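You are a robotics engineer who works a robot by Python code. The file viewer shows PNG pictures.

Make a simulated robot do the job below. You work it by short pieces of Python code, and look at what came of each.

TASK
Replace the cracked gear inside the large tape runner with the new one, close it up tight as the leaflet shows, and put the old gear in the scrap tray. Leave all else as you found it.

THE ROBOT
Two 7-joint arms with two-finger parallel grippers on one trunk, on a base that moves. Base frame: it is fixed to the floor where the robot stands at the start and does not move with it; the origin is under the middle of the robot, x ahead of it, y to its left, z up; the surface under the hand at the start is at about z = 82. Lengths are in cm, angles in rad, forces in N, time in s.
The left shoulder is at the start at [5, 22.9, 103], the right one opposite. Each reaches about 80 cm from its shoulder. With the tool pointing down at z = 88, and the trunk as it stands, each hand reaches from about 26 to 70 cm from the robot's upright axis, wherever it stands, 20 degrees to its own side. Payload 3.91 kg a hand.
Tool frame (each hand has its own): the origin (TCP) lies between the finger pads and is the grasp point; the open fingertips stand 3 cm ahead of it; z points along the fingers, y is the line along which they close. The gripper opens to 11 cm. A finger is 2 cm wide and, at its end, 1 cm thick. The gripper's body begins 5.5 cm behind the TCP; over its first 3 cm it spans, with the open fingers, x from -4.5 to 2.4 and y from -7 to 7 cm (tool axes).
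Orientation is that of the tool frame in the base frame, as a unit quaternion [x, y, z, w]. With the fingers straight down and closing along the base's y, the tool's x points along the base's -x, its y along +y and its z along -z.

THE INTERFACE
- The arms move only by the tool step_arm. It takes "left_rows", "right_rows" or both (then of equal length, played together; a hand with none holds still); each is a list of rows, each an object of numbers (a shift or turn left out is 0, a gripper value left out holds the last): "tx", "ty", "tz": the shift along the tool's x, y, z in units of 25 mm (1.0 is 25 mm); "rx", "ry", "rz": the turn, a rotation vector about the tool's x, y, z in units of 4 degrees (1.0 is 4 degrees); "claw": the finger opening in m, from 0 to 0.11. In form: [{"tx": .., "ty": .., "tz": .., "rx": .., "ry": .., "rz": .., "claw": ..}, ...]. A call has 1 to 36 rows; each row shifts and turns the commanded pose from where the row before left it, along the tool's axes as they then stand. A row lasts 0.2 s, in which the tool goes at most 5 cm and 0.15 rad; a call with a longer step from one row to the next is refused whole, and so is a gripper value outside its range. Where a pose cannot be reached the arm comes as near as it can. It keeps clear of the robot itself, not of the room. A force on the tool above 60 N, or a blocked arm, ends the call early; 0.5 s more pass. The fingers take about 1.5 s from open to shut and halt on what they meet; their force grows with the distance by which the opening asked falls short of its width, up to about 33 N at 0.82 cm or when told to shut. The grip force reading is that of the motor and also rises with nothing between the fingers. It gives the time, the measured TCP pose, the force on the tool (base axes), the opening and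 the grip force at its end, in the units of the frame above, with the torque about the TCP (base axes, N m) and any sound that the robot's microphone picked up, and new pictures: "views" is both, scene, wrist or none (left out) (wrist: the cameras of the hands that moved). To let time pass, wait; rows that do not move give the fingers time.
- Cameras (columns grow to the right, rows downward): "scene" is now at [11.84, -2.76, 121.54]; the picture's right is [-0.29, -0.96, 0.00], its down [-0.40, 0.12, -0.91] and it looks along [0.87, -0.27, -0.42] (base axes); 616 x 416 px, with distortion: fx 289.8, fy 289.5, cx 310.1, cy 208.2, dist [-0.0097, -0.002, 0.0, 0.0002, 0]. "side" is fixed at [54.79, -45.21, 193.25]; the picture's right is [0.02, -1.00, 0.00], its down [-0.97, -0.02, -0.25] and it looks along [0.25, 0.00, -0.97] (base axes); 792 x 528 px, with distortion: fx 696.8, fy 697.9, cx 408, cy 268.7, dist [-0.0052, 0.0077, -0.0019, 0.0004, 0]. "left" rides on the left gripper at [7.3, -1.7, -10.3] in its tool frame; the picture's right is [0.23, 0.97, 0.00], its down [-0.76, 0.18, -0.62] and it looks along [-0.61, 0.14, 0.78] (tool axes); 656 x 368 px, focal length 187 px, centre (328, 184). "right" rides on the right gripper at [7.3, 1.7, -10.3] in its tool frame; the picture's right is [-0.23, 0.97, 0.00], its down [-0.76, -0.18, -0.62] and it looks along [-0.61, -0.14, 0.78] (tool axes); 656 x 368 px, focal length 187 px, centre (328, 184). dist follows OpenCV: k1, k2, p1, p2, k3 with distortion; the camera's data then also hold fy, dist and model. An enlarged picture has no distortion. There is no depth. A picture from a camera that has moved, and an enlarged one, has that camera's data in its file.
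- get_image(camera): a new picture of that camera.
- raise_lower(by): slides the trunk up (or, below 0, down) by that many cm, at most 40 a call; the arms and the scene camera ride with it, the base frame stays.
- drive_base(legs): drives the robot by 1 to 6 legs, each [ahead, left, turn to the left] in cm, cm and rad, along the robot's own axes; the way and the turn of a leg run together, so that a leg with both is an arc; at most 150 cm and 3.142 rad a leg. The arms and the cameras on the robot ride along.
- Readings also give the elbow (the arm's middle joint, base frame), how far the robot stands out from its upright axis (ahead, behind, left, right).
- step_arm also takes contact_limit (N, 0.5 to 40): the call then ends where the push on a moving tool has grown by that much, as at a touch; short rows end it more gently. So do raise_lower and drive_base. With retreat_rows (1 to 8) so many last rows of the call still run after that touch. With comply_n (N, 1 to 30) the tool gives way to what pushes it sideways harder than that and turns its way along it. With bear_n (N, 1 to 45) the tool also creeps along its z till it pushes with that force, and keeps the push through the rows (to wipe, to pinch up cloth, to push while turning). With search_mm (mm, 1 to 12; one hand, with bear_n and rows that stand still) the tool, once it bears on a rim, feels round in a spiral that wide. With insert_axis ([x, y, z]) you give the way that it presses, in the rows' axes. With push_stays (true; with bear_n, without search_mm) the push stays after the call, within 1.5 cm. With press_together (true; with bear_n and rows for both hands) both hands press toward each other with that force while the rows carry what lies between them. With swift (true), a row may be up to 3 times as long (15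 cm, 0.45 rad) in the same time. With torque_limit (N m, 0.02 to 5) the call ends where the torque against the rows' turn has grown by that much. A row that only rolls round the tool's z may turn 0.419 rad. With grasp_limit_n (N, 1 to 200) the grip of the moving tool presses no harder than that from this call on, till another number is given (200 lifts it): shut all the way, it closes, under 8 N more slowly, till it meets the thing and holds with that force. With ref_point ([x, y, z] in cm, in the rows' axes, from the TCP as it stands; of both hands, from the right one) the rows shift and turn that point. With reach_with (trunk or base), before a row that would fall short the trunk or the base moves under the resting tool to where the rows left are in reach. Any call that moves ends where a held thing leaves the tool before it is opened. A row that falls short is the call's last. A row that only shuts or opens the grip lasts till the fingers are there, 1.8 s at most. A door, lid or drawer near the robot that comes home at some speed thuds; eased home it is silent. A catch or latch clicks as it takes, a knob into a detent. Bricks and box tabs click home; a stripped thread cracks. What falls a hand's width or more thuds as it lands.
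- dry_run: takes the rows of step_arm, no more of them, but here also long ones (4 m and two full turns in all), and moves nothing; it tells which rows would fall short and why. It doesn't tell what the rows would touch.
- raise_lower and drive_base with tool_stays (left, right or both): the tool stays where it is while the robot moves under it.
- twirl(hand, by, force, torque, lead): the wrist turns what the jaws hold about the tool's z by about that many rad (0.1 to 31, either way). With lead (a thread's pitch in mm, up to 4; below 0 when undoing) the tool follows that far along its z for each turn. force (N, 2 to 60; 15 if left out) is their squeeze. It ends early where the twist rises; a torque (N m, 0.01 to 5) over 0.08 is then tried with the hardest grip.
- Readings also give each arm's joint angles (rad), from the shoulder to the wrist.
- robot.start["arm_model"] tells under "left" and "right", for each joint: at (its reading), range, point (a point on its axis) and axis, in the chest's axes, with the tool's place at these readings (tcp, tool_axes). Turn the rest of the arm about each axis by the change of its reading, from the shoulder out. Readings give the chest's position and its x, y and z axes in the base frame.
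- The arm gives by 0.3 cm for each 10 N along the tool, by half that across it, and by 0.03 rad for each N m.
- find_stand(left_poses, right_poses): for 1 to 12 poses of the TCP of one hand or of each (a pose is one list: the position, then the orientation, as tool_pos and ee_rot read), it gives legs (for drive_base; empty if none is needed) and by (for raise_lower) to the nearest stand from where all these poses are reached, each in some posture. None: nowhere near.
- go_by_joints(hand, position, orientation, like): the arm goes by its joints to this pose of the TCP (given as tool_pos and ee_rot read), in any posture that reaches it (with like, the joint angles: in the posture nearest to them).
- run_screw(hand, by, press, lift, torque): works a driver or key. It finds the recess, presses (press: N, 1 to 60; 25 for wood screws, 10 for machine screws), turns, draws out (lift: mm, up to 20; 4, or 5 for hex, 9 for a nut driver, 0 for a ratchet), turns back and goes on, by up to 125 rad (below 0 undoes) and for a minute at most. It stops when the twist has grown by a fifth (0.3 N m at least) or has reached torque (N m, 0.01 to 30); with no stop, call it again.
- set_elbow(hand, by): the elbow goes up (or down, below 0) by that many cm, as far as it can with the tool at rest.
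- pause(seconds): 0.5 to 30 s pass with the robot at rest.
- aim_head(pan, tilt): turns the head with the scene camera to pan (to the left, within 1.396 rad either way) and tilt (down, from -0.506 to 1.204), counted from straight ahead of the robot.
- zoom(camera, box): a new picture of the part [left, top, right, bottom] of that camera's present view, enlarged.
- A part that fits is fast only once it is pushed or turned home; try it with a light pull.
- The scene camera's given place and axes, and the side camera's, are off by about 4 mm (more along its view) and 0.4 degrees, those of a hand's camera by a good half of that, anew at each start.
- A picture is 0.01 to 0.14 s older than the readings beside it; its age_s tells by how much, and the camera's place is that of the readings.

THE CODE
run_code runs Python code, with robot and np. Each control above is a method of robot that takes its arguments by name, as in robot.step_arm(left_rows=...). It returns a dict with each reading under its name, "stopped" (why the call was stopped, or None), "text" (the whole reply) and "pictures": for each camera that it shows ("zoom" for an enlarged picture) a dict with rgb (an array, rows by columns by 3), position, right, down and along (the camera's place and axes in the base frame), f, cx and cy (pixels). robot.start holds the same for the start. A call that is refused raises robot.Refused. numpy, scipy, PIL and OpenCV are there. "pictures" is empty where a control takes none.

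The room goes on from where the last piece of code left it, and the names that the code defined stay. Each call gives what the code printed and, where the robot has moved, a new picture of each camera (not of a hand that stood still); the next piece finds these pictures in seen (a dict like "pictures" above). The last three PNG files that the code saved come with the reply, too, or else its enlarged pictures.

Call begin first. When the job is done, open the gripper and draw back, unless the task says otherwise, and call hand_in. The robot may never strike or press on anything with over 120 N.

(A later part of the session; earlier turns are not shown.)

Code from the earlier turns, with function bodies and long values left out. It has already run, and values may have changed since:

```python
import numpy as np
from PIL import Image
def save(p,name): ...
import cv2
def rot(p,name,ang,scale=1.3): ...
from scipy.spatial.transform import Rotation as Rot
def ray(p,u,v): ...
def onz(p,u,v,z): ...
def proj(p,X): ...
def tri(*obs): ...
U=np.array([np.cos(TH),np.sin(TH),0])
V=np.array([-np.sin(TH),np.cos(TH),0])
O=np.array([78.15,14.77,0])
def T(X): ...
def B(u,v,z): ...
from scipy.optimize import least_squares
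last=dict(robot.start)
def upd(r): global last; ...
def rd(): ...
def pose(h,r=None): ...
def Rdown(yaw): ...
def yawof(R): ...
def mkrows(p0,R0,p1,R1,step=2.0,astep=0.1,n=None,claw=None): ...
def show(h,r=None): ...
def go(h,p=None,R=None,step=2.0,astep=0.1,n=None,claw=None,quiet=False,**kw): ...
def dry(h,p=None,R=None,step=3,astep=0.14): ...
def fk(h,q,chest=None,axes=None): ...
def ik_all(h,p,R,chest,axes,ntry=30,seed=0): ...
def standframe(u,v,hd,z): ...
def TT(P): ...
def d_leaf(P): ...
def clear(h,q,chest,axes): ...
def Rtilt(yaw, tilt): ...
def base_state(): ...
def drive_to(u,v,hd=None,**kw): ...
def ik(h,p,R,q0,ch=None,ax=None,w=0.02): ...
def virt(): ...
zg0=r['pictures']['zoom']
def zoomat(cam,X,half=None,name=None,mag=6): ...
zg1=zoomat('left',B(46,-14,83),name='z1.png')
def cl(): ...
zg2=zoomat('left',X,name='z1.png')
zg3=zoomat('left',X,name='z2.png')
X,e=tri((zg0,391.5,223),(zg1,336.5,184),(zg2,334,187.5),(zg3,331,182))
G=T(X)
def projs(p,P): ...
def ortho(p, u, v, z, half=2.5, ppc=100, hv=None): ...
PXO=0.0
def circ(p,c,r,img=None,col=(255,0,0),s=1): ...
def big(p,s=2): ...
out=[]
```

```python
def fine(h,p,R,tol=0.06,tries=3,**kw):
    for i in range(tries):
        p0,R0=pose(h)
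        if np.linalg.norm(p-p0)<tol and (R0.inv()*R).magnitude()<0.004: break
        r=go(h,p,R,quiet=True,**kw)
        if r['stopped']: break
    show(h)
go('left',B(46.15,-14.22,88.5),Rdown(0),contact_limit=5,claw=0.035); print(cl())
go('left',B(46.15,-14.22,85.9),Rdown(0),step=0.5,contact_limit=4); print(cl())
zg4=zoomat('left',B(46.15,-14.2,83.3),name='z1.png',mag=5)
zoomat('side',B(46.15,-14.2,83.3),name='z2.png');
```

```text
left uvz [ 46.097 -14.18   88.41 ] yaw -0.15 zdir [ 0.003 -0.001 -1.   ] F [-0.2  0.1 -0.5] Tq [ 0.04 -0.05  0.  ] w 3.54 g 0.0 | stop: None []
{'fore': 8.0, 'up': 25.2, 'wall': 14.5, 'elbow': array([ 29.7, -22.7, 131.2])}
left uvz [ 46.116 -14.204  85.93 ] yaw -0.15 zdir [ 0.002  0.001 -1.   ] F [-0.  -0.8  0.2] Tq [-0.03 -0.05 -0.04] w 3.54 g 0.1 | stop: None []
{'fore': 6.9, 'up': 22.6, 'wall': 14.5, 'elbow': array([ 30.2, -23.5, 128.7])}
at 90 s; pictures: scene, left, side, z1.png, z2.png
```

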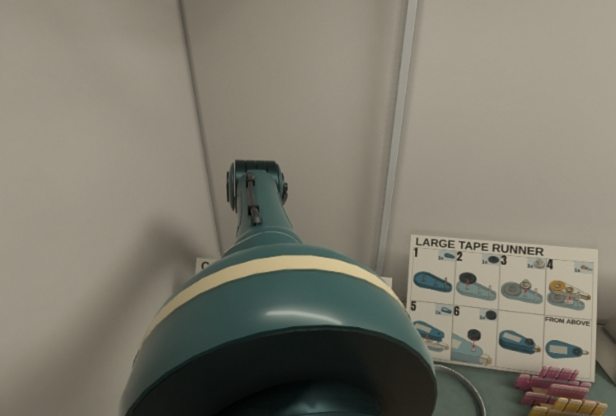

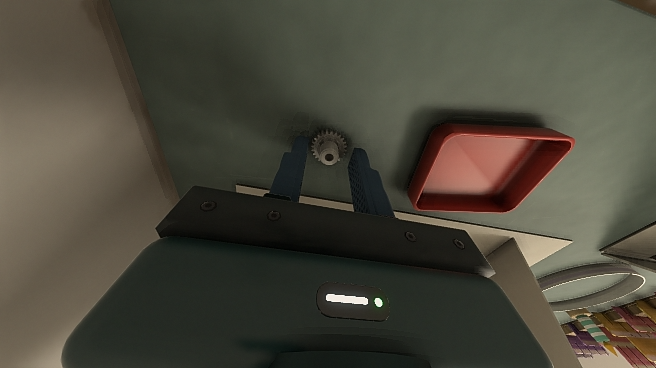

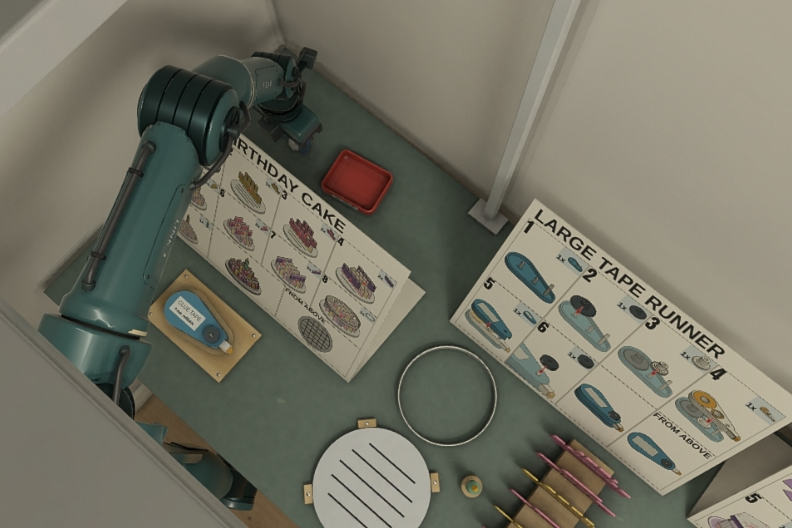

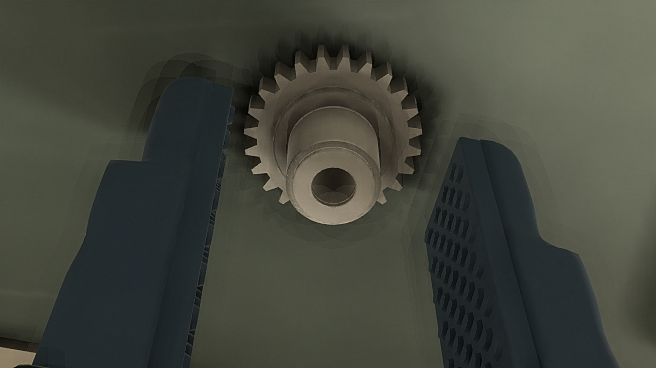

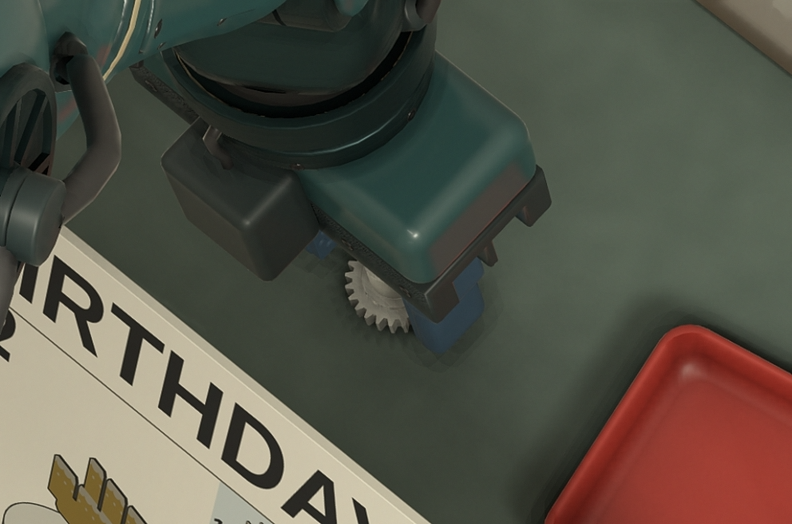

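```python
def intool(h,p,u,v,axis,val,r=None):
    pt,R=pose(h,r); o,d=ray(p,u,v); o=R.inv().apply(o-pt); d=R.inv().apply(d); return o+d*(val-o[axis])/d[axis]
for uv in [(460,138),(426,235)]: print(intool('left',zg4,*uv,1,1.77),intool('left',zg4,*uv,2,3))
print(intool('left',zg4,233,88,2,3))
print('bore',intool('left',zg4,333.5,186,2,85.93-83.8))
def grip(h,w,limit=None,n=1,**kw):
    k=dict(kw)
    if limit is not None: k['grasp_limit_n']=limit
    r=upd(robot.step_arm(**{h+'_rows':[{'claw':w}]+[{}]*n},**k)); show(h); return r
grip('left',0.0,12,n=3)
zg5=zoomat('left',B(46.15,-14.2,83.3),name='z1.png',mag=5)
go('left',B(46.15,-14.22,89),Rdown(0),step=0.6,contact_limit=5)
zg6=zoomat('left',B(46.15,-14.2,86.4),name='z2.png',mag=5)
```

```text
[1.295 1.77  2.576] [1.096 1.885 3.   ]
[-0.498  1.77   2.552] [-0.772  1.891  3.   ]
[ 1.117 -1.736  3.   ]
bore [0.296 0.022 2.13 ]
left uvz [ 46.104 -14.252  85.93 ] yaw -0.15 zdir [-0.004 -0.001 -1.   ] F [-0.3 -0.1  0.4] Tq [-0.03 -0.03  0.02] w 1.37 g 9.4 | stop: None []
left uvz [ 46.172 -14.21   89.11 ] yaw -0.15 zdir [ 0.004 -0.001 -1.   ] F [ 0.4 -0.3  0.1] Tq [-0.01 -0.03 -0.01] w 1.37 g 9.9 | stop: None []
at 95 s; pictures: scene, left, side, z1.png, z2.png
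```

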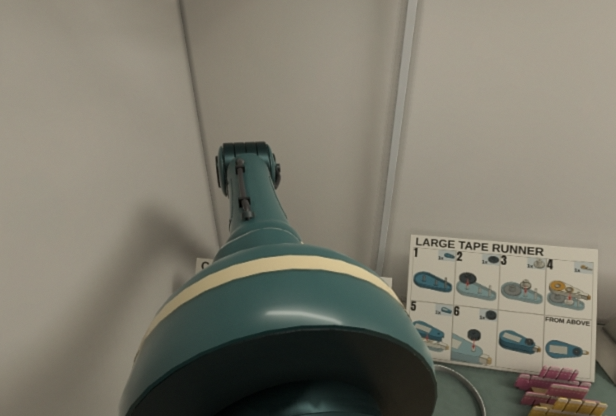

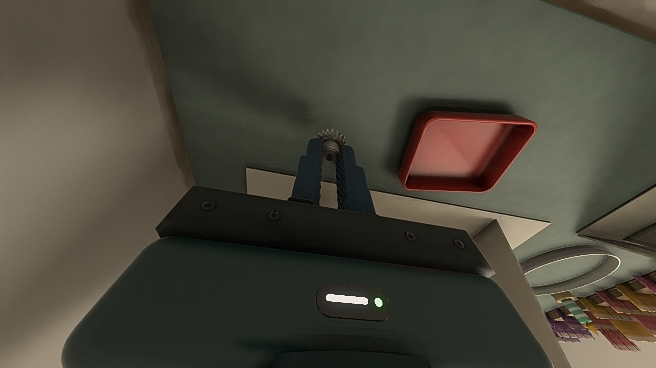

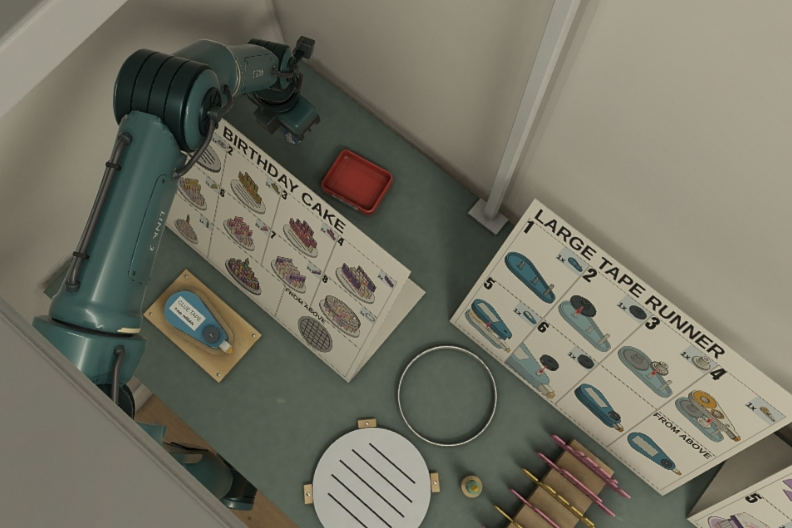

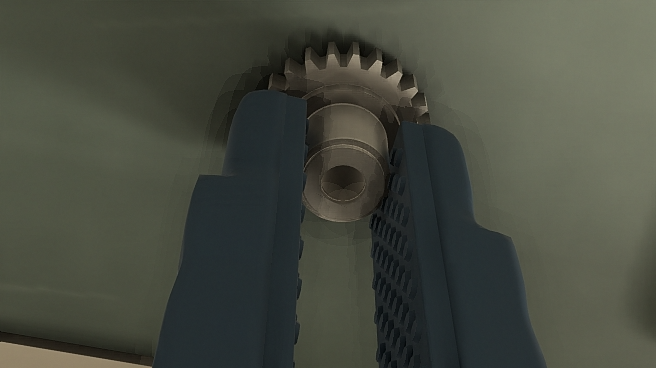

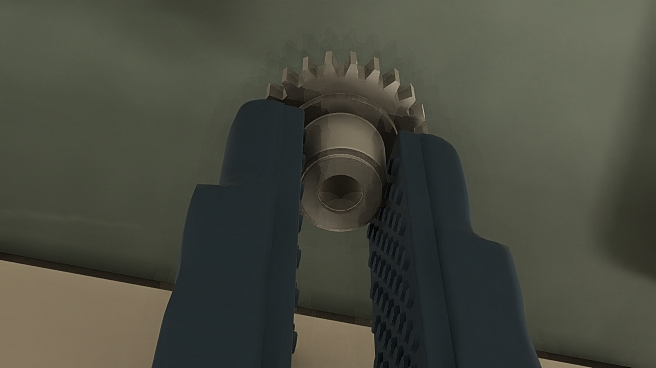

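```python
for z in (96,106,117):
    go('left',B(46.15,-14.22,z),Rdown(0),contact_limit=8); print(cl())
drive_to(-40,-42)
drive_to(-56,-58)
show('left')
```

```text
left uvz [ 46.301 -14.337  96.01 ] yaw 0.10 zdir [ 0.  0. -1.] F [ 0.3 -0.1 -0.1] Tq [0.01 0.03 0.  ] w 1.37 g 10.2 | stop: None []
{'fore': 11.9, 'up': 31.5, 'wall': 14.7, 'elbow': array([ 27.9, -22.1, 137.5])}
left uvz [ 45.81  -14.271 105.9  ] yaw 0.10 zdir [-0.001  0.002 -1.   ] F [-0.6 -0.6 -0.4] Tq [0.02 0.03 0.  ] w 1.36 g 10.3 | stop: None []
{'fore': 19.0, 'up': 36.6, 'wall': 14.6, 'elbow': array([ 24.6, -22.7, 144.4])}
left uvz [ 46.416 -14.193 117.02 ] yaw 0.10 zdir [-0.001  0.002 -1.   ] F [ 0.1  0.7 -0.1] Tq [-0.    0.02  0.04] w 1.36 g 9.8 | stop: None []
{'fore': 29.0, 'up': 38.7, 'wall': 14.5, 'elbow': array([ 21.2, -24. , 149.1])}
base [-39.982 -41.963 127.92 ] -70.31194899807058 None [53.0, 29.5, 82.4, 51.4]
base [-56.201 -58.005 128.09 ] -70.27571463560474 None [52.9, 29.5, 82.3, 51.4]
left uvz [ 11.973 -33.488 116.93 ] yaw 0.10 zdir [ 0.  0. -1.] F [ 0.4 -0.  -0.3] Tq [-0.02 -0.01  0.04] w 1.36 g 10.0 | stop: None []
at 112 s; pictures: scene, right, left, side
```

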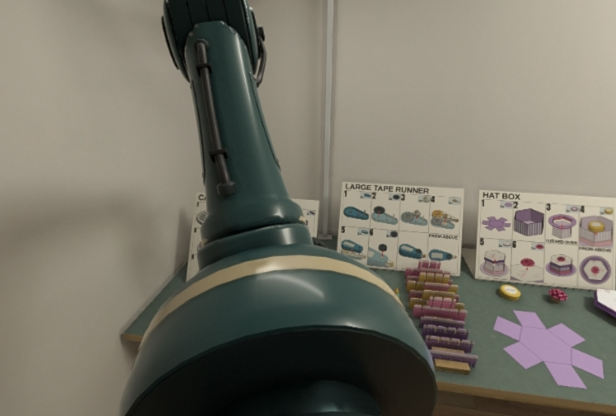

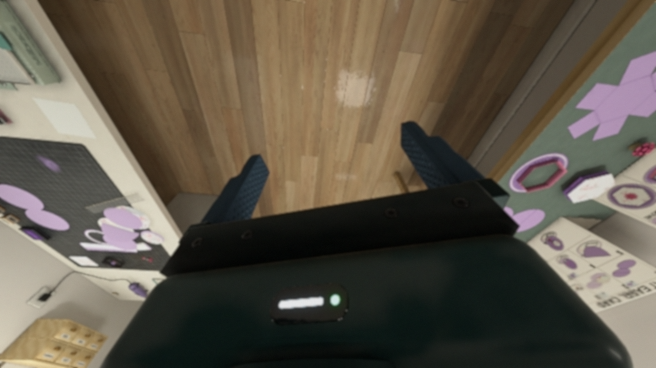

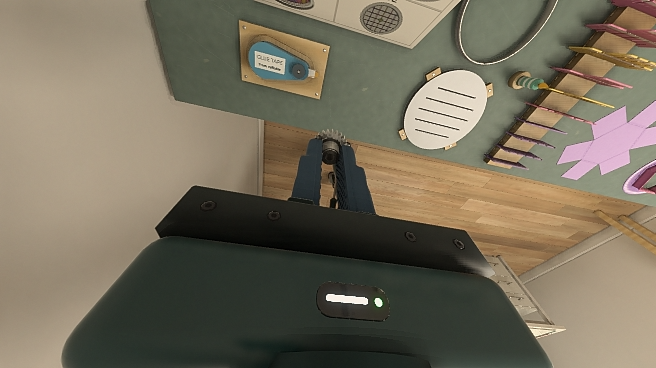

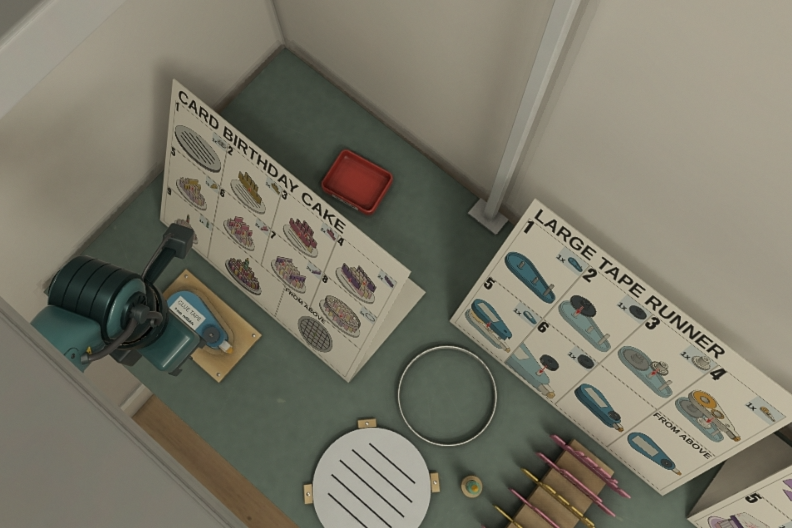

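```python
go('left',B(4.3,-32,100),Rdown(0))
go('left',B(4.3,-32,87.5),Rdown(0),contact_limit=6)
r=go('left',B(4.3,-32,85.7),Rdown(0),step=0.15,contact_limit=2.5)
print(r['text'])
zoomat('left',B(4.3,-32,83.3),name='z1.png',mag=5);
```

```text
left uvz [  4.189 -32.123 100.08 ] yaw 0.10 zdir [ 0.  0. -1.] F [-0.2  1.   0.2] Tq [-0.05  0.02  0.  ] w 1.36 g 9.8 | stop: None []
left uvz [  4.349 -31.954  87.62 ] yaw 0.10 zdir [ 0.  0. -1.] F [-0.3  0.2 -0.7] Tq [-0.01  0.04 -0.01] w 1.36 g 10.0 | stop: None []
left uvz [  4.394 -31.931  86.01 ] yaw 0.10 zdir [ 0.  0. -1.] F [ 0.1 -0.8  0.1] Tq [ 0.01 -0.02 -0.01] w 1.36 g 9.8 | stop: stopped in row 13 (left hand): the force on the tool changed by as much as was asked; the commanded pose now lies on the row's line, as far along as the tool got []
t: 123.0
left_tool_pos: [61.47, -12.81, 86.01]
left_ee_rot: [0.943, -0.333, 0.0, 0.0]
left_force: [-0.4, -0.7, 0.1]
left_torque: [0.0, -0.02, -0.01]
left_width: 1.36
left_grasp_force: 9.8
left_joint angles: [0.775, 1.847, -2.386, 1.382, 0.049, 0.384, -0.588]
left_elbow: [48.36, -11.56, 131.72]
right_tool_pos: [-43.67, -31.43, 125.08]
right_ee_rot: [0.816, 0.579, 0.0, 0.0]
right_force: [-0.6, -0.3, 0.2]
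right_torque: [-0.02, 0.0, 0.02]
right_width: 11.0
right_grasp_force: 0.1
right_joint angles: [1.674, 0.827, -1.201, 1.557, -1.501, 2.018, -2.382]
right_elbow: [-52.89, -5.75, 130.82]
left joints allow a turn about the tool's z of: [3.142, -4.014]
trunk travel left (down, up): [-50.0, 0.3]
robot x, y, heading: [-2.2, 4.84, -1.907]
stands out: [53.0, 29.5, 75.8, 51.5]
chest position: [-1.97, 5.02, 127.93]
chest axes: [[-0.3302, -0.9439, 0.0], [0.9439, -0.3302, 0.0001], [-0.0001, 0.0, 1.0]]
head pan, tilt: [1.391, 0.45]
stopped in row 13 (left hand): the force on the tool changed by as much as was asked; the commanded pose now lies on the row's line, as far along as the tool got
at 123 s; pictures: scene, left, side, z1.png
```

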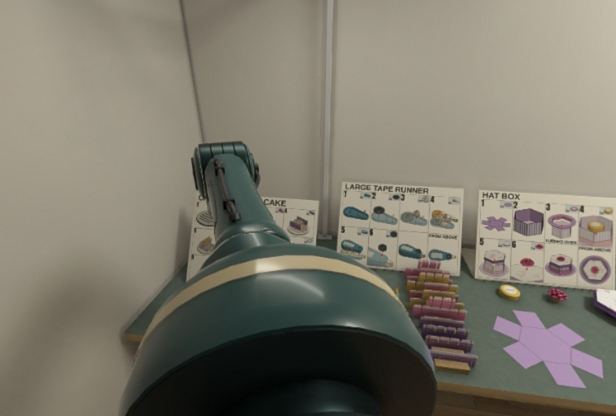

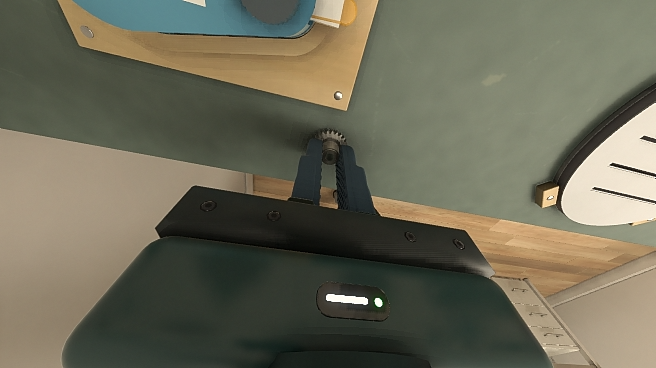

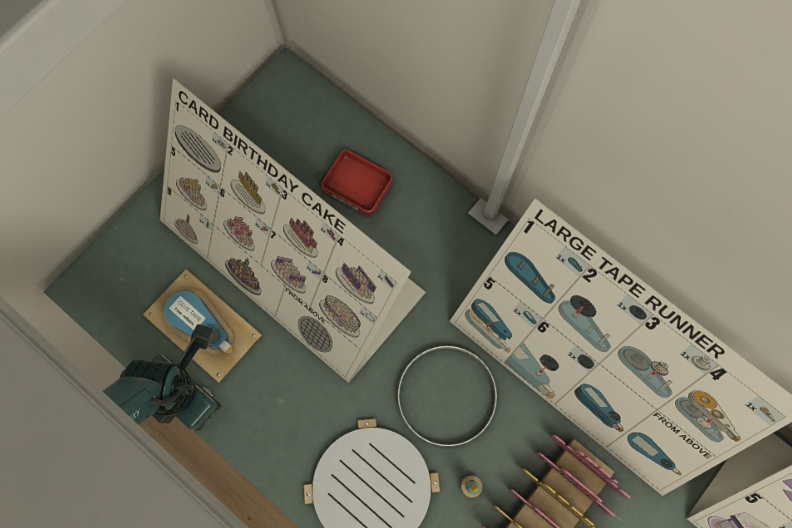

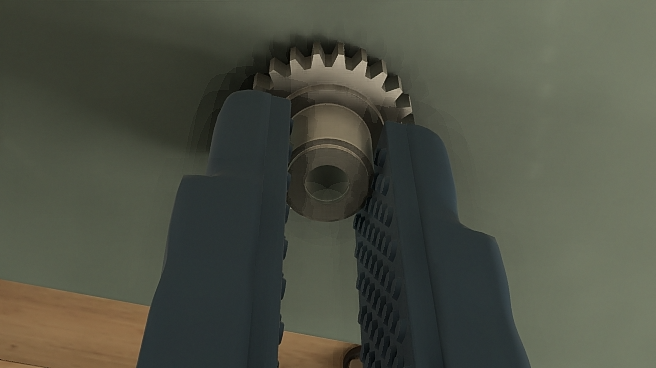

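```python
grip('left',0.03)
go('left',B(4.3,-32,92),Rdown(0),step=1,contact_limit=6)
zn0=zoomat('left',B(4.3,-32,83.3),name='z1.png')
go('left',B(0,-36,114),Rdown(0))
ch,ax=standframe(-32,-57,-15,118)
sols=ik_all('left',B(12.8,-24,88),Rdown(-90),ch,ax,ntry=30)
sols.sort(key=lambda q:q[0])
for q in sols: print(q,clear('left',q,ch,ax))
```

```text
left uvz [  4.386 -31.937  86.   ] yaw 0.10 zdir [ 0.  0. -1.] F [ 0.3 -0.4 -0.2] Tq [-0.03 -0.01 -0.01] w 3.01 g 0.0 | stop: None []
left uvz [  4.267 -32.06   92.04 ] yaw -0.41 zdir [-0.001  0.002 -1.   ] F [-0.9  0.6  0. ] Tq [ 0.03 -0.01  0.  ] w 3.01 g 0.0 | stop: None []
left uvz [ -0.054 -36.099 114.22 ] yaw 0.10 zdir [ 0.002  0.005 -1.   ] F [ 0.4 -0.   0.8] Tq [ 0.03 -0.01 -0.02] w 3.01 g 0.0 | stop: None []
[-0.772  2.561 -0.336  1.94   2.666 -0.313  1.64 ] {'fore': 19.3, 'up': 44.9, 'wall': 23.7, 'elbow': array([  1.8, -24.2, 135. ])}
[-0.728  2.449 -0.279  1.94   2.323 -0.386  1.92 ] {'fore': 19.3, 'up': 45.6, 'wall': 20.4, 'elbow': array([  0.5, -21.1, 134.3])}
[-0.694  2.353 -0.23   1.94   2.12  -0.468  2.07 ] {'fore': 19.3, 'up': 46.0, 'wall': 17.8, 'elbow': array([ -0.7, -18.6, 133.3])}
[-0.633  2.138 -0.121  1.94  -1.308  0.675 -0.908] {'fore': 19.3, 'up': 46.7, 'wall': 12.8, 'elbow': array([ -3.5, -13.7, 130.1])}
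[-0.616  1.851  0.072  1.94   1.598 -0.969  2.292] {'fore': 19.3, 'up': 46.9, 'wall': 8.0, 'elbow': array([ -7.1,  -9.2, 123.9])}
[-0.103  1.22  -0.011  1.94  -1.939  1.589 -0.959] {'fore': 19.3, 'up': 43.6, 'wall': 7.1, 'elbow': array([-12.8,  -8.3, 107.2])}
[-0.036  0.853  0.198  1.94  -2.226  1.921 -1.148] {'fore': 19.3, 'up': 40.1, 'wall': 12.7, 'elbow': array([-13.9, -13.7,  97.9])}
[ 0.044  1.437 -0.312  1.94  -1.796  1.373 -0.893] {'fore': 19.3, 'up': 45.3, 'wall': 5.9, 'elbow': array([-11.3,  -7.1, 113.3])}
[ 0.714 -0.243  1.051  1.94  -0.813 -2.006  0.539] {'fore': 19.3, 'up': 28.4, 'wall': 24.3, 'elbow': array([ -2.7, -47.1,  95.6])}
[ 0.715 -0.243  1.051  1.94  -0.814 -2.006  0.538] {'fore': 19.3, 'up': 28.4, 'wall': 24.3, 'elbow': array([ -2.7, -47.1,  95.6])}
[ 0.729  1.518 -1.066  1.94  -1.735  1.273 -0.873] {'fore': 19.3, 'up': 45.9, 'wall': 5.9, 'elbow': array([-10.4,  -7.1, 116.1])}
[ 0.776 -0.275  1.115  1.941  2.263  1.954 -2.653] {'fore': 19.3, 'up': 28.4, 'wall': 24.3, 'elbow': array([ -1.9, -48.3,  97. ])}
[ 0.778 -0.274  1.117  1.938 -0.88  -1.953  0.487] {'fore': 19.3, 'up': 28.3, 'wall': 24.3, 'elbow': array([ -1.8, -48.3,  97. ])}
[ 0.829 -0.298  1.17   1.94  -0.93  -1.909  0.451] {'fore': 19.3, 'up': 28.4, 'wall': 24.3, 'elbow': array([ -1.1, -49.1,  98.2])}
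[ 0.969 -0.343  1.315  1.94  -1.047 -1.788  0.368] {'fore': 19.3, 'up': 28.8, 'wall': 24.3, 'elbow': array([  0.6, -50.9, 101.5])}
[ 1.014 -0.353  1.362  1.94  -1.081 -1.749  0.346] {'fore': 19.3, 'up': 29.0, 'wall': 24.3, 'elbow': array([  1.1, -51.3, 102.6])}
[ 1.095 -0.366  1.445  1.94  -1.138 -1.678  0.31 ] {'fore': 19.3, 'up': 29.3, 'wall': 24.3, 'elbow': array([  1.9, -51.9, 104.6])}
[ 1.874 -0.137  2.254  1.939 -1.663 -0.878  0.171] {'fore': 19.3, 'up': 35.1, 'wall': 24.3, 'elbow': array([  6.9, -46.5, 126. ])}
at 129 s; pictures: scene, left, side, z1.png
```

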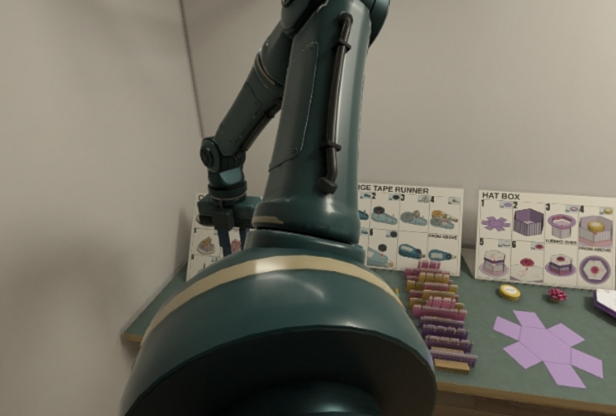

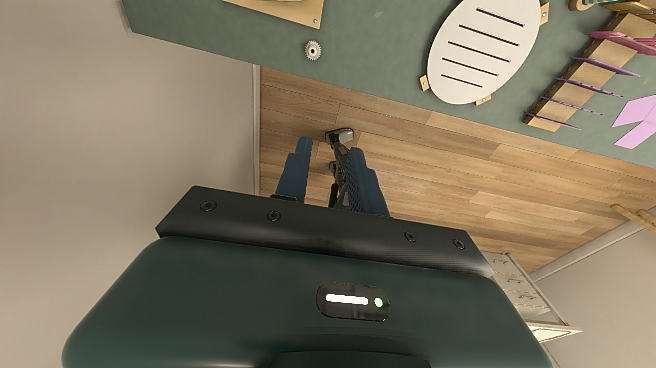

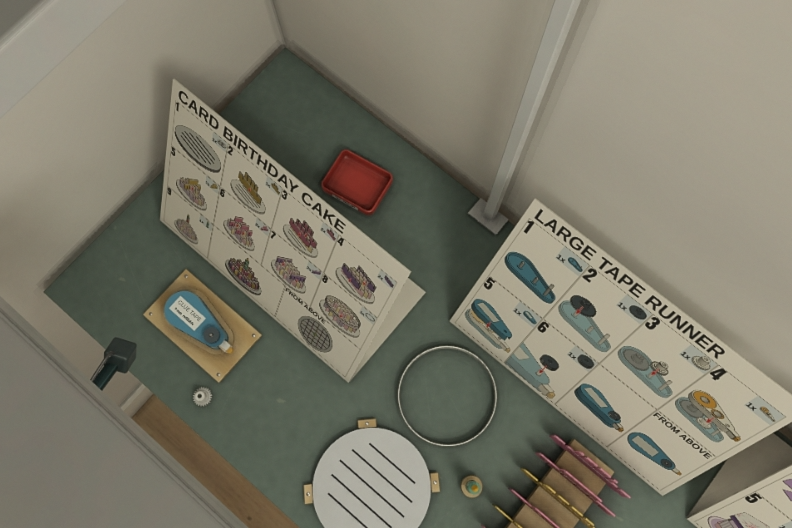

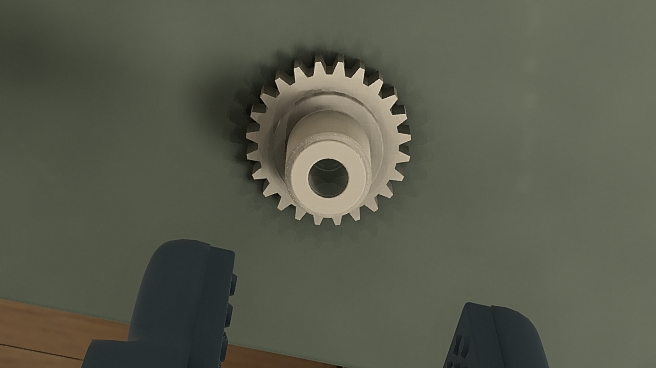

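```python
print(last['left_joint angles'],T(last['left_elbow']))
ST=(-31,-66,-3,114)
ch,ax=standframe(*ST)
for q0 in ([1.3,1.0,-1.6,1.7,-1.5,1.1,-0.9],[1.5,0.9,-1.9,1.7,-1.5,1.1,-0.9],[0.8,1.0,-1.0,1.7,-1.5,1.1,-0.9]):
    q=q0
    for (u,v,z) in [(12.8,-24,88),(12.8,-20,88),(12.8,-24,98),(6,-38,86),(4,-18,86)]:
        q,e=ik('left',B(u,v,z),Rdown(-90),q,ch,ax); print((u,v,z),q,round(e,2),clear('left',q,ch,ax))
    print()
```

```text
[-0.333, 2.562, -1.831, 1.92, 0.642, 0.845, -1.045] [-12.839 -56.064 151.55 ]
(12.8, -24, 88) [ 1.4    1.362 -1.592  1.718 -1.634  1.389 -1.157] 0.0 {'fore': 19.3, 'up': 48.1, 'wall': 12.4, 'elbow': array([-15. , -14. , 112.5])}
(12.8, -20, 88) [ 1.398  1.397 -1.591  1.626 -1.612  1.382 -1.286] 0.0 {'fore': 19.3, 'up': 49.1, 'wall': 12.0, 'elbow': array([-16. , -13.6, 112.7])}
(12.8, -24, 98) [ 1.573  1.378 -1.479  1.739 -1.555  1.663 -1.157] 0.0 {'fore': 24.2, 'up': 49.0, 'wall': 12.3, 'elbow': array([-15.4, -13.8, 114.2])}
(6, -38, 86) [ 1.325  1.265 -1.617  2.15  -1.79   1.378 -0.61 ] 0.0 {'fore': 24.3, 'up': 45.2, 'wall': 14.2, 'elbow': array([-12.4, -15. , 111.2])}
(4, -18, 86) [ 1.323  1.665 -1.634  1.87  -1.642  1.267 -1.303] 0.0 {'fore': 26.0, 'up': 55.6, 'wall': 10.7, 'elbow': array([-24.1, -12.3, 114.1])}

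(12.8, -24, 88) [ 1.638  1.354 -1.871  1.718 -1.591  1.337 -1.154] 0.0 {'fore': 19.3, 'up': 48.6, 'wall': 12.5, 'elbow': array([-14.7, -14. , 114. ])}
(12.8, -20, 88) [ 1.639  1.391 -1.87   1.626 -1.571  1.338 -1.285] 0.0 {'fore': 19.3, 'up': 49.5, 'wall': 12.1, 'elbow': array([-15.8, -13.7, 113.9])}
(12.8, -24, 98) [ 1.815  1.376 -1.758  1.739 -1.516  1.615 -1.158] 0.0 {'fore': 24.2, 'up': 49.8, 'wall': 12.3, 'elbow': array([-15.5, -13.8, 115.6])}
(6, -38, 86) [ 1.559  1.252 -1.882  2.15  -1.755  1.304 -0.595] 0.0 {'fore': 24.3, 'up': 45.7, 'wall': 14.3, 'elbow': array([-11.8, -15.2, 113.3])}
(4, -18, 86) [ 1.568  1.669 -1.86   1.87  -1.659  1.292 -1.305] 0.0 {'fore': 26.0, 'up': 55.6, 'wall': 10.7, 'elbow': array([-24.3, -12.3, 113.4])}

(12.8, -24, 88) [ 0.912  1.332 -1.016  1.718 -1.728  1.503 -1.169] 0.0 {'fore': 19.3, 'up': 47.0, 'wall': 12.6, 'elbow': array([-15.5, -14.1, 109.3])}
(12.8, -20, 88) [ 0.903  1.372 -1.012  1.626 -1.7    1.479 -1.294] 0.0 {'fore': 19.3, 'up': 48.2, 'wall': 12.1, 'elbow': array([-16.5, -13.7, 110. ])}
(12.8, -24, 98) [ 1.096  1.338 -0.918  1.739 -1.645  1.773 -1.16 ] 0.0 {'fore': 24.2, 'up': 47.1, 'wall': 12.6, 'elbow': array([-15. , -14.1, 111.1])}
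(6, -38, 86) [ 0.84   1.228 -1.066  2.15  -1.867  1.535 -0.652] 0.0 {'fore': 24.3, 'up': 44.1, 'wall': 14.5, 'elbow': array([-13.7, -15.3, 106.7])}
(4, -18, 86) [ 0.818  1.673 -1.17   1.87  -1.607  1.216 -1.3  ] 0.0 {'fore': 26.0, 'up': 55.6, 'wall': 10.8, 'elbow': array([-23.6, -12.4, 115.5])}
at 129 s; pictures: none, as the robot has not moved
```

```python
drive_to(-56,-67)
ST=(-36,-65,0,118)
ch,ax=standframe(*ST)
qw,e=ik('left',B(10,-28,100),Rdown(-90),[1.0,0.9,-1.1,1.6,-1.8,1.6,-1.1],ch,ax); print(qw,e,clear('left',qw,ch,ax))
pts,Rt=fk('left',qw,last['chest position'],last['chest axes']); print(T(pts[-1]))
r=upd(robot.go_by_joints(hand='left',position=[float(x) for x in pts[-1]],orientation=[float(x) for x in Rot.from_matrix(Rt).as_quat()],like=[float(x) for x in qw]))
show('left'); print(last['left_joint angles'],last['stands out'])
drive_to(-56,-67,0)
r=upd(robot.aim_head(pan=0.75,tilt=0.6))
print(cl())
```

```text
base [-56.121 -66.922 128.04 ] -70.28653115728372 None [53.0, 29.5, 70.3, 51.5]
[ 1.154  1.105 -0.992  1.696 -1.731  1.791 -1.052] 5.280378040475329e-06 {'fore': 27.6, 'up': 49.1, 'wall': 13.8, 'elbow': array([-16.5, -15.2, 112.8])}
[ -5.773 -97.733 110.015]
left uvz [ -5.826 -97.776 110.01 ] yaw -160.23 zdir [ 0.002  0.001 -1.   ] F [-0.3  0.9 -0.2] Tq [-0.02  0.01 -0.03] w 3.01 g 0.1 | stop: None []
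[1.154, 1.107, -1.0, 1.698, -1.731, 1.785, -1.047] [52.9, 29.5, 56.7, 51.5]
base [-56.112 -66.902 128.22 ] -0.241434976616178 None [53.0, 29.5, 56.7, 51.6]
{'fore': 49.9, 'up': 71.5, 'wall': 15.7, 'elbow': array([-36.4, -17.1, 123. ])}
at 140 s; pictures: scene, right, left, side
```

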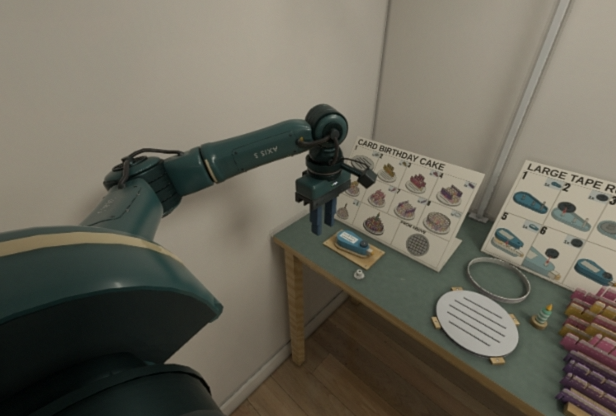

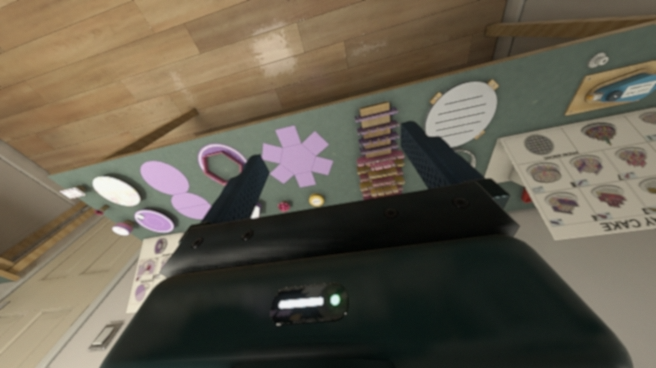

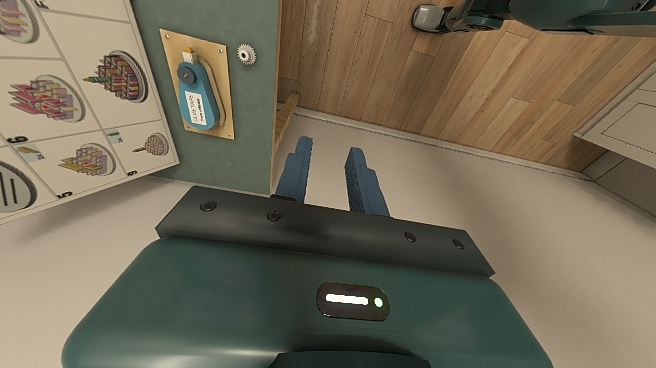

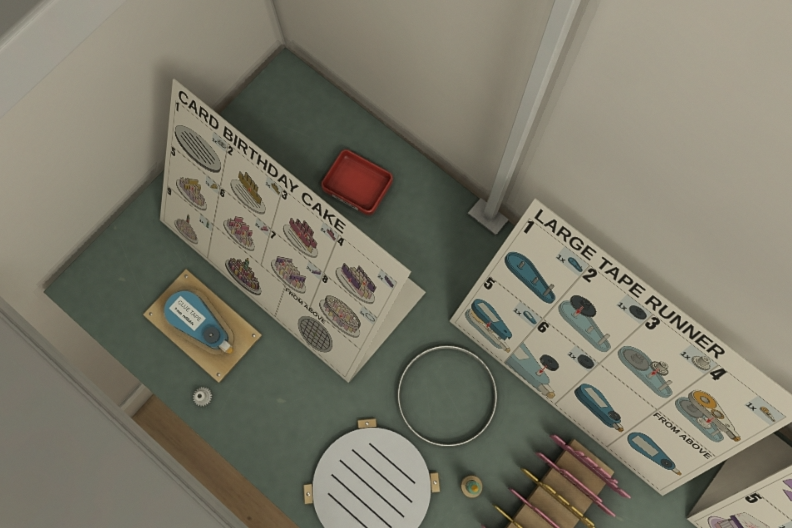

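```python
drive_to(-36,-65)
r=upd(robot.raise_lower(by=-10))
r=upd(robot.aim_head(pan=0.7,tilt=0.75))
def snap(cam,X,mag=4):
    r=rd(); z=zoomat(cam,X,mag=mag); z['tp'],z['tR']=pose(cam if cam in('left','right') else 'left'); return z
LAB=B(12.8,-21.5,85.3)
cal=[]
for (u,v,z,yaw) in [(12.8,-22,94,-90),(12.8,-22,100,-90),(9,-19,94,-90),(12.8,-22,94,-150),(12.8,-22,94,-200),(12.8,-22,94,-120),(11,-22,95,-45),(10,-22,96,0),(15,-24,93,-90)]:
    go('left',B(u,v,z),Rdown(yaw),quiet=True)
    cal.append(snap('left',LAB,mag=3.5)); print(T(cal[-1]['tp']),round(yawof(cal[-1]['tR']),1),last['left_joint angles'],cl()['wall'],last['chest position'][2])
Image.fromarray(np.vstack([np.hstack([c['rgb'] for c in cal[i:i+3]]) for i in (0,3,6)])).save('z1.png')
```

```text
base [-35.294 -64.945 128.16 ] -0.22087320265449617 None [53.3, 29.5, 56.8, 51.5]
[ 12.853 -22.005  94.16 ] -90.2 [1.075, 1.107, -1.035, 1.461, -1.794, 1.632, -1.281] 13.7 118.32
[ 12.935 -21.964  99.85 ] -89.7 [1.178, 1.108, -0.997, 1.47, -1.763, 1.773, -1.269] 13.7 118.32
[  8.787 -19.225  94.01 ] -90.2 [1.0, 1.265, -1.019, 1.578, -1.737, 1.576, -1.304] 11.5 118.32
[ 12.976 -21.919  94.18 ] -150.2 [1.084, 1.112, -1.052, 1.456, -1.782, 1.616, -2.334] 13.6 118.32
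[ 12.735 -21.908  93.97 ] 170.0 [1.255, 1.148, -1.314, 1.464, -1.696, 1.522, -3.011] 13.1 118.62
[ 12.869 -21.915  93.98 ] -120.2 [1.218, 1.136, -1.26, 1.459, -1.717, 1.543, -1.789] 13.2 118.62
[ 11.048 -22.129  94.87 ] -44.9 [1.271, 1.204, -1.302, 1.552, -1.674, 1.559, -0.447] 12.3 117.83
[  9.965 -21.951  96.01 ] -0.2 [1.255, 1.243, -1.258, 1.604, -1.67, 1.583, 0.346] 11.8 117.83
[ 14.978 -24.042  93.   ] -89.8 [1.251, 1.049, -1.297, 1.386, -1.717, 1.538, -1.246] 14.7 118.39
at 168 s; pictures: scene, right, left, side, z1.png
```

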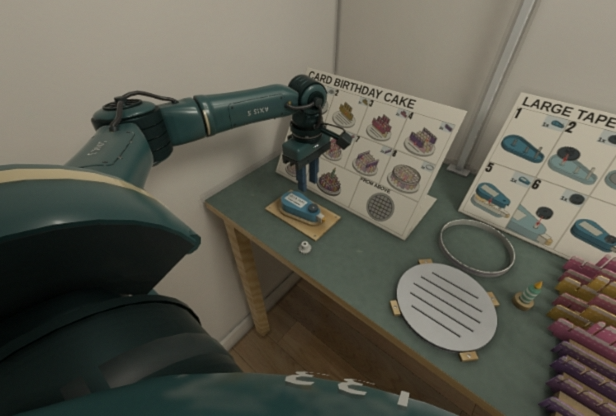

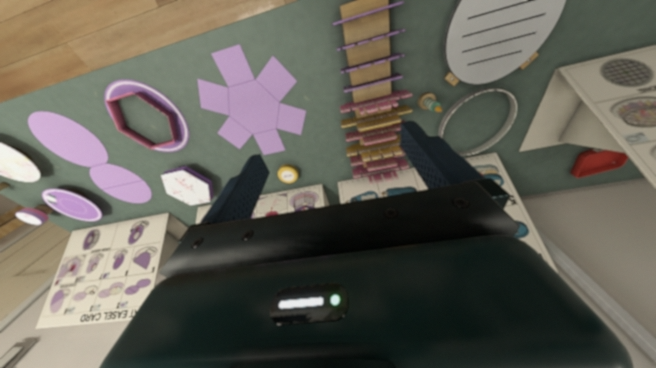

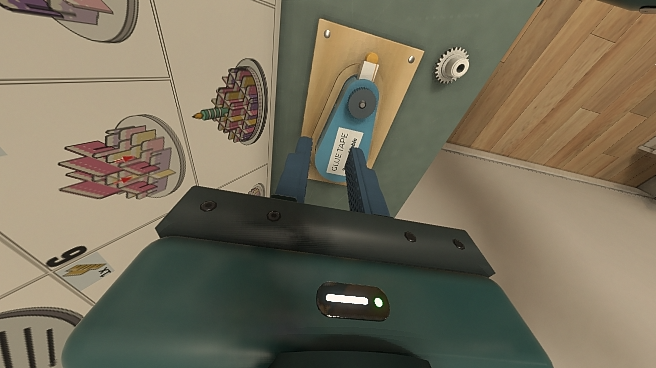

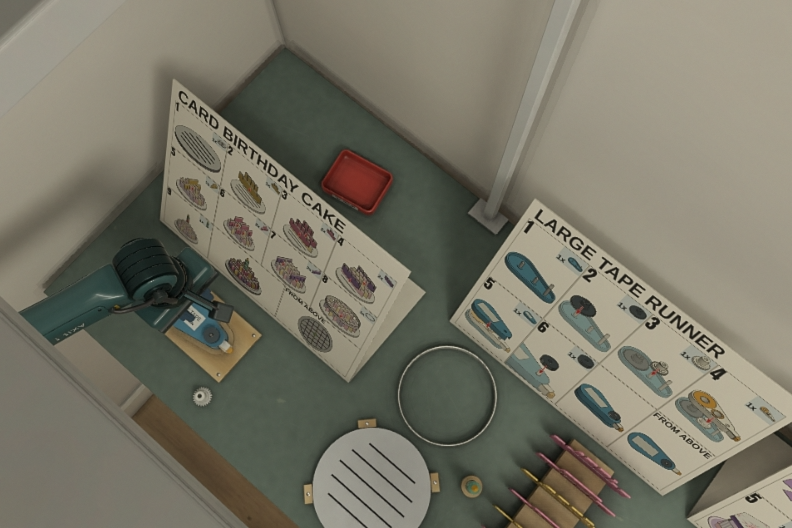

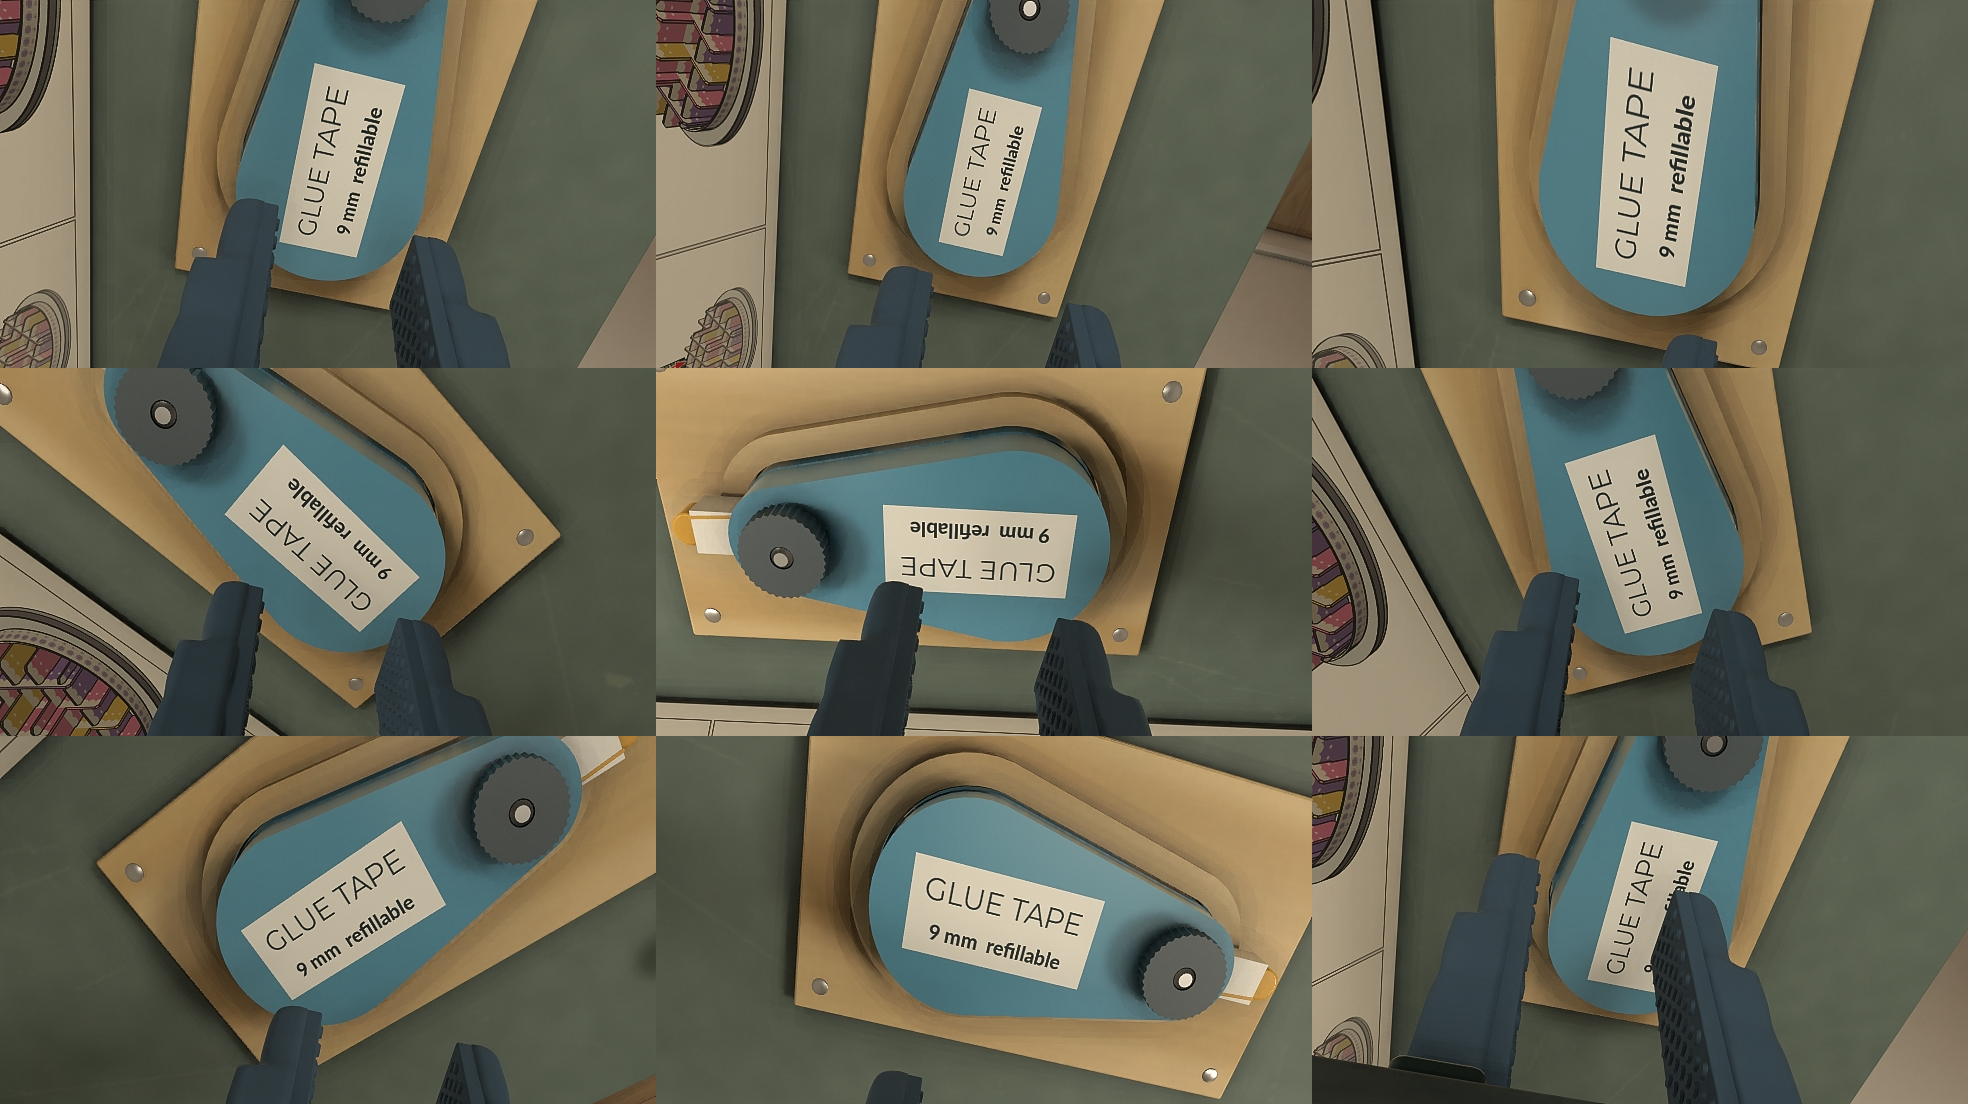

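```python
raw=[dict(A=(279,242),B=(315,63),C=(405,85),D=(357,256)),
dict(A=(939,242),B=(969,89),C=(1041,107),D=(1004,255),post=(1029,8),S1=(869,260),S2=(1044,297)),
dict(A=(1596,267),B=(1611,37),C=(1718,66),D=(1685,286),S1=(1527,297),S2=(1759,347)),
dict(A=(360,631),B=(225,514),C=(283,445),D=(418,577),post=(162,414),S1=(356,684),S2=(525,537)),
dict(A=(1066,598),C=(883,505),D=(1077,515),post=(780,558),S1=(1120,635),S2=(1172,391)),
dict(A=(1625,633),B=(1565,463),C=(1655,435),D=(1702,613),S1=(1580,673),S2=(1786,619)),
dict(A=(241,931),B=(401,821),C=(446,904),D=(292,999),post=(523,813),S1=(134,872)),
dict(A=(916,852),B=(1105,901),C=(1077,989),D=(902,947),post=(1185,980),S2=(820,986)),
dict(A=(1588,979),B=(1632,821),C=(1718,841),post=(1714,743))]
def subpix(p,uv,w=5):
    g=p['rgb'][...,0].astype(np.float32); c=np.array([[uv]],np.float32)
    return cv2.cornerSubPix(g,c,(w,w),(-1,-1),(3,40,0.01))[0,0].astype(float)
obs=[]
for i,d in enumerate(raw):
    for k,(x,y) in d.items():
        uv=np.array([x-656*(i%3),y-368*(i//3)],float)
        if k in 'ABCD': uv=subpix(cal[i],uv)
        obs.append((i,k,uv))
names=sorted({k for _,k,_ in obs})
def corr(p,dl,noise=None):
    # camera with the mounting error dl (tool axes: shift, turn) applied
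    q=dict(p); R=p['tR']; M=np.array([p['right'],p['down'],p['along']]).T
    Uu,_,Vt=np.linalg.svd(M); M=Uu@Vt
    pos=np.array(p['position'])+R.apply(dl[:3]); M=Rot.from_rotvec(R.apply(dl[3:6])).as_matrix()@M
    if noise is not None:
        Rn=Rot.from_rotvec(noise[3:]); pos=p['tp']+noise[:3]+Rn.apply(pos-p['tp']); M=Rn.as_matrix()@M
    q['position']=pos; q['right'],q['down'],q['along']=M.T; return q
X0={k:tri(*[(cal[i],*uv) for i,kk,uv in obs if kk==k])[0] for k in names}
def res(x):
    dl=x[:6]; Xs=x[6:6+3*len(names)].reshape(-1,3); nz=x[6+3*len(names):].reshape(-1,6)
    cams=[corr(c,dl,n) for c,n in zip(cal,nz)]
    r=[(projs(cams[i],Xs[names.index(k)][None])[0]-uv)/(0.4 if k in 'ABCD' else 0.8) for i,k,uv in obs]
    return np.r_[np.concatenate(r),dl[:3]/0.25,dl[3:]/0.005,(nz[:,:3]/0.04).ravel(),(nz[:,3:]/0.002).ravel()]
x0=np.r_[np.zeros(6),np.concatenate([X0[k] for k in names]),np.zeros(6*len(cal))]
s=least_squares(res,x0,x_scale='jac'); x=s.x; DL=x[:6].copy()
cov=np.linalg.inv(s.jac.T@s.jac); sd=np.sqrt(np.diag(cov))
print('cost',2*s.cost,len(s.fun)-len(x)); print('DL',DL,sd[:6])
PT={}
for j,k in enumerate(names): PT[k]=T(x[6+3*j:9+3*j]); print(k,PT[k],sd[6+3*j:9+3*j],T(X0[k]))
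print(x[6+3*len(names):].reshape(-1,6))
```

```text
cost 56.29345927490021 83
DL [ 0.06  -0.1    0.088  0.004  0.001 -0.002] [0.073 0.052 0.249 0.002 0.003 0.004]
A [ 14.102 -19.028  85.048] [0.032 0.027 0.28 ] [ 13.985 -19.086  85.452]
B [ 14.111 -24.647  85.061] [0.024 0.028 0.279] [ 13.975 -24.645  85.488]
C [ 11.505 -24.65   85.055] [0.023 0.024 0.279] [ 11.419 -24.619  85.476]
D [ 11.494 -19.034  85.046] [0.027 0.028 0.28 ] [ 11.421 -19.085  85.435]
S1 [ 16.903 -16.219  82.047] [0.062 0.043 0.301] [ 16.74  -16.255  82.49 ]
S2 [  8.669 -16.237  82.019] [0.04  0.051 0.301] [  8.661 -16.315  82.564]
post [ 12.811 -27.464  86.211] [0.032 0.036 0.276] [ 12.736 -27.362  86.671]
[[ 0.102  0.098  0.068  0.003 -0.003  0.001]
 [-0.087  0.001  0.013  0.     0.003  0.001]
 [ 0.042 -0.065  0.01  -0.001 -0.001  0.   ]
 [ 0.014 -0.004 -0.016 -0.     0.     0.   ]
 [-0.005 -0.013 -0.006 -0.     0.    -0.   ]
 [-0.033  0.074 -0.026  0.001  0.001 -0.001]
 [-0.007 -0.042 -0.005 -0.001  0.    -0.001]
 [-0.014  0.033 -0.008  0.001  0.     0.   ]
 [-0.012 -0.082 -0.03  -0.002  0.    -0.   ]]
at 168 s; pictures: none, as the robot has not moved
```

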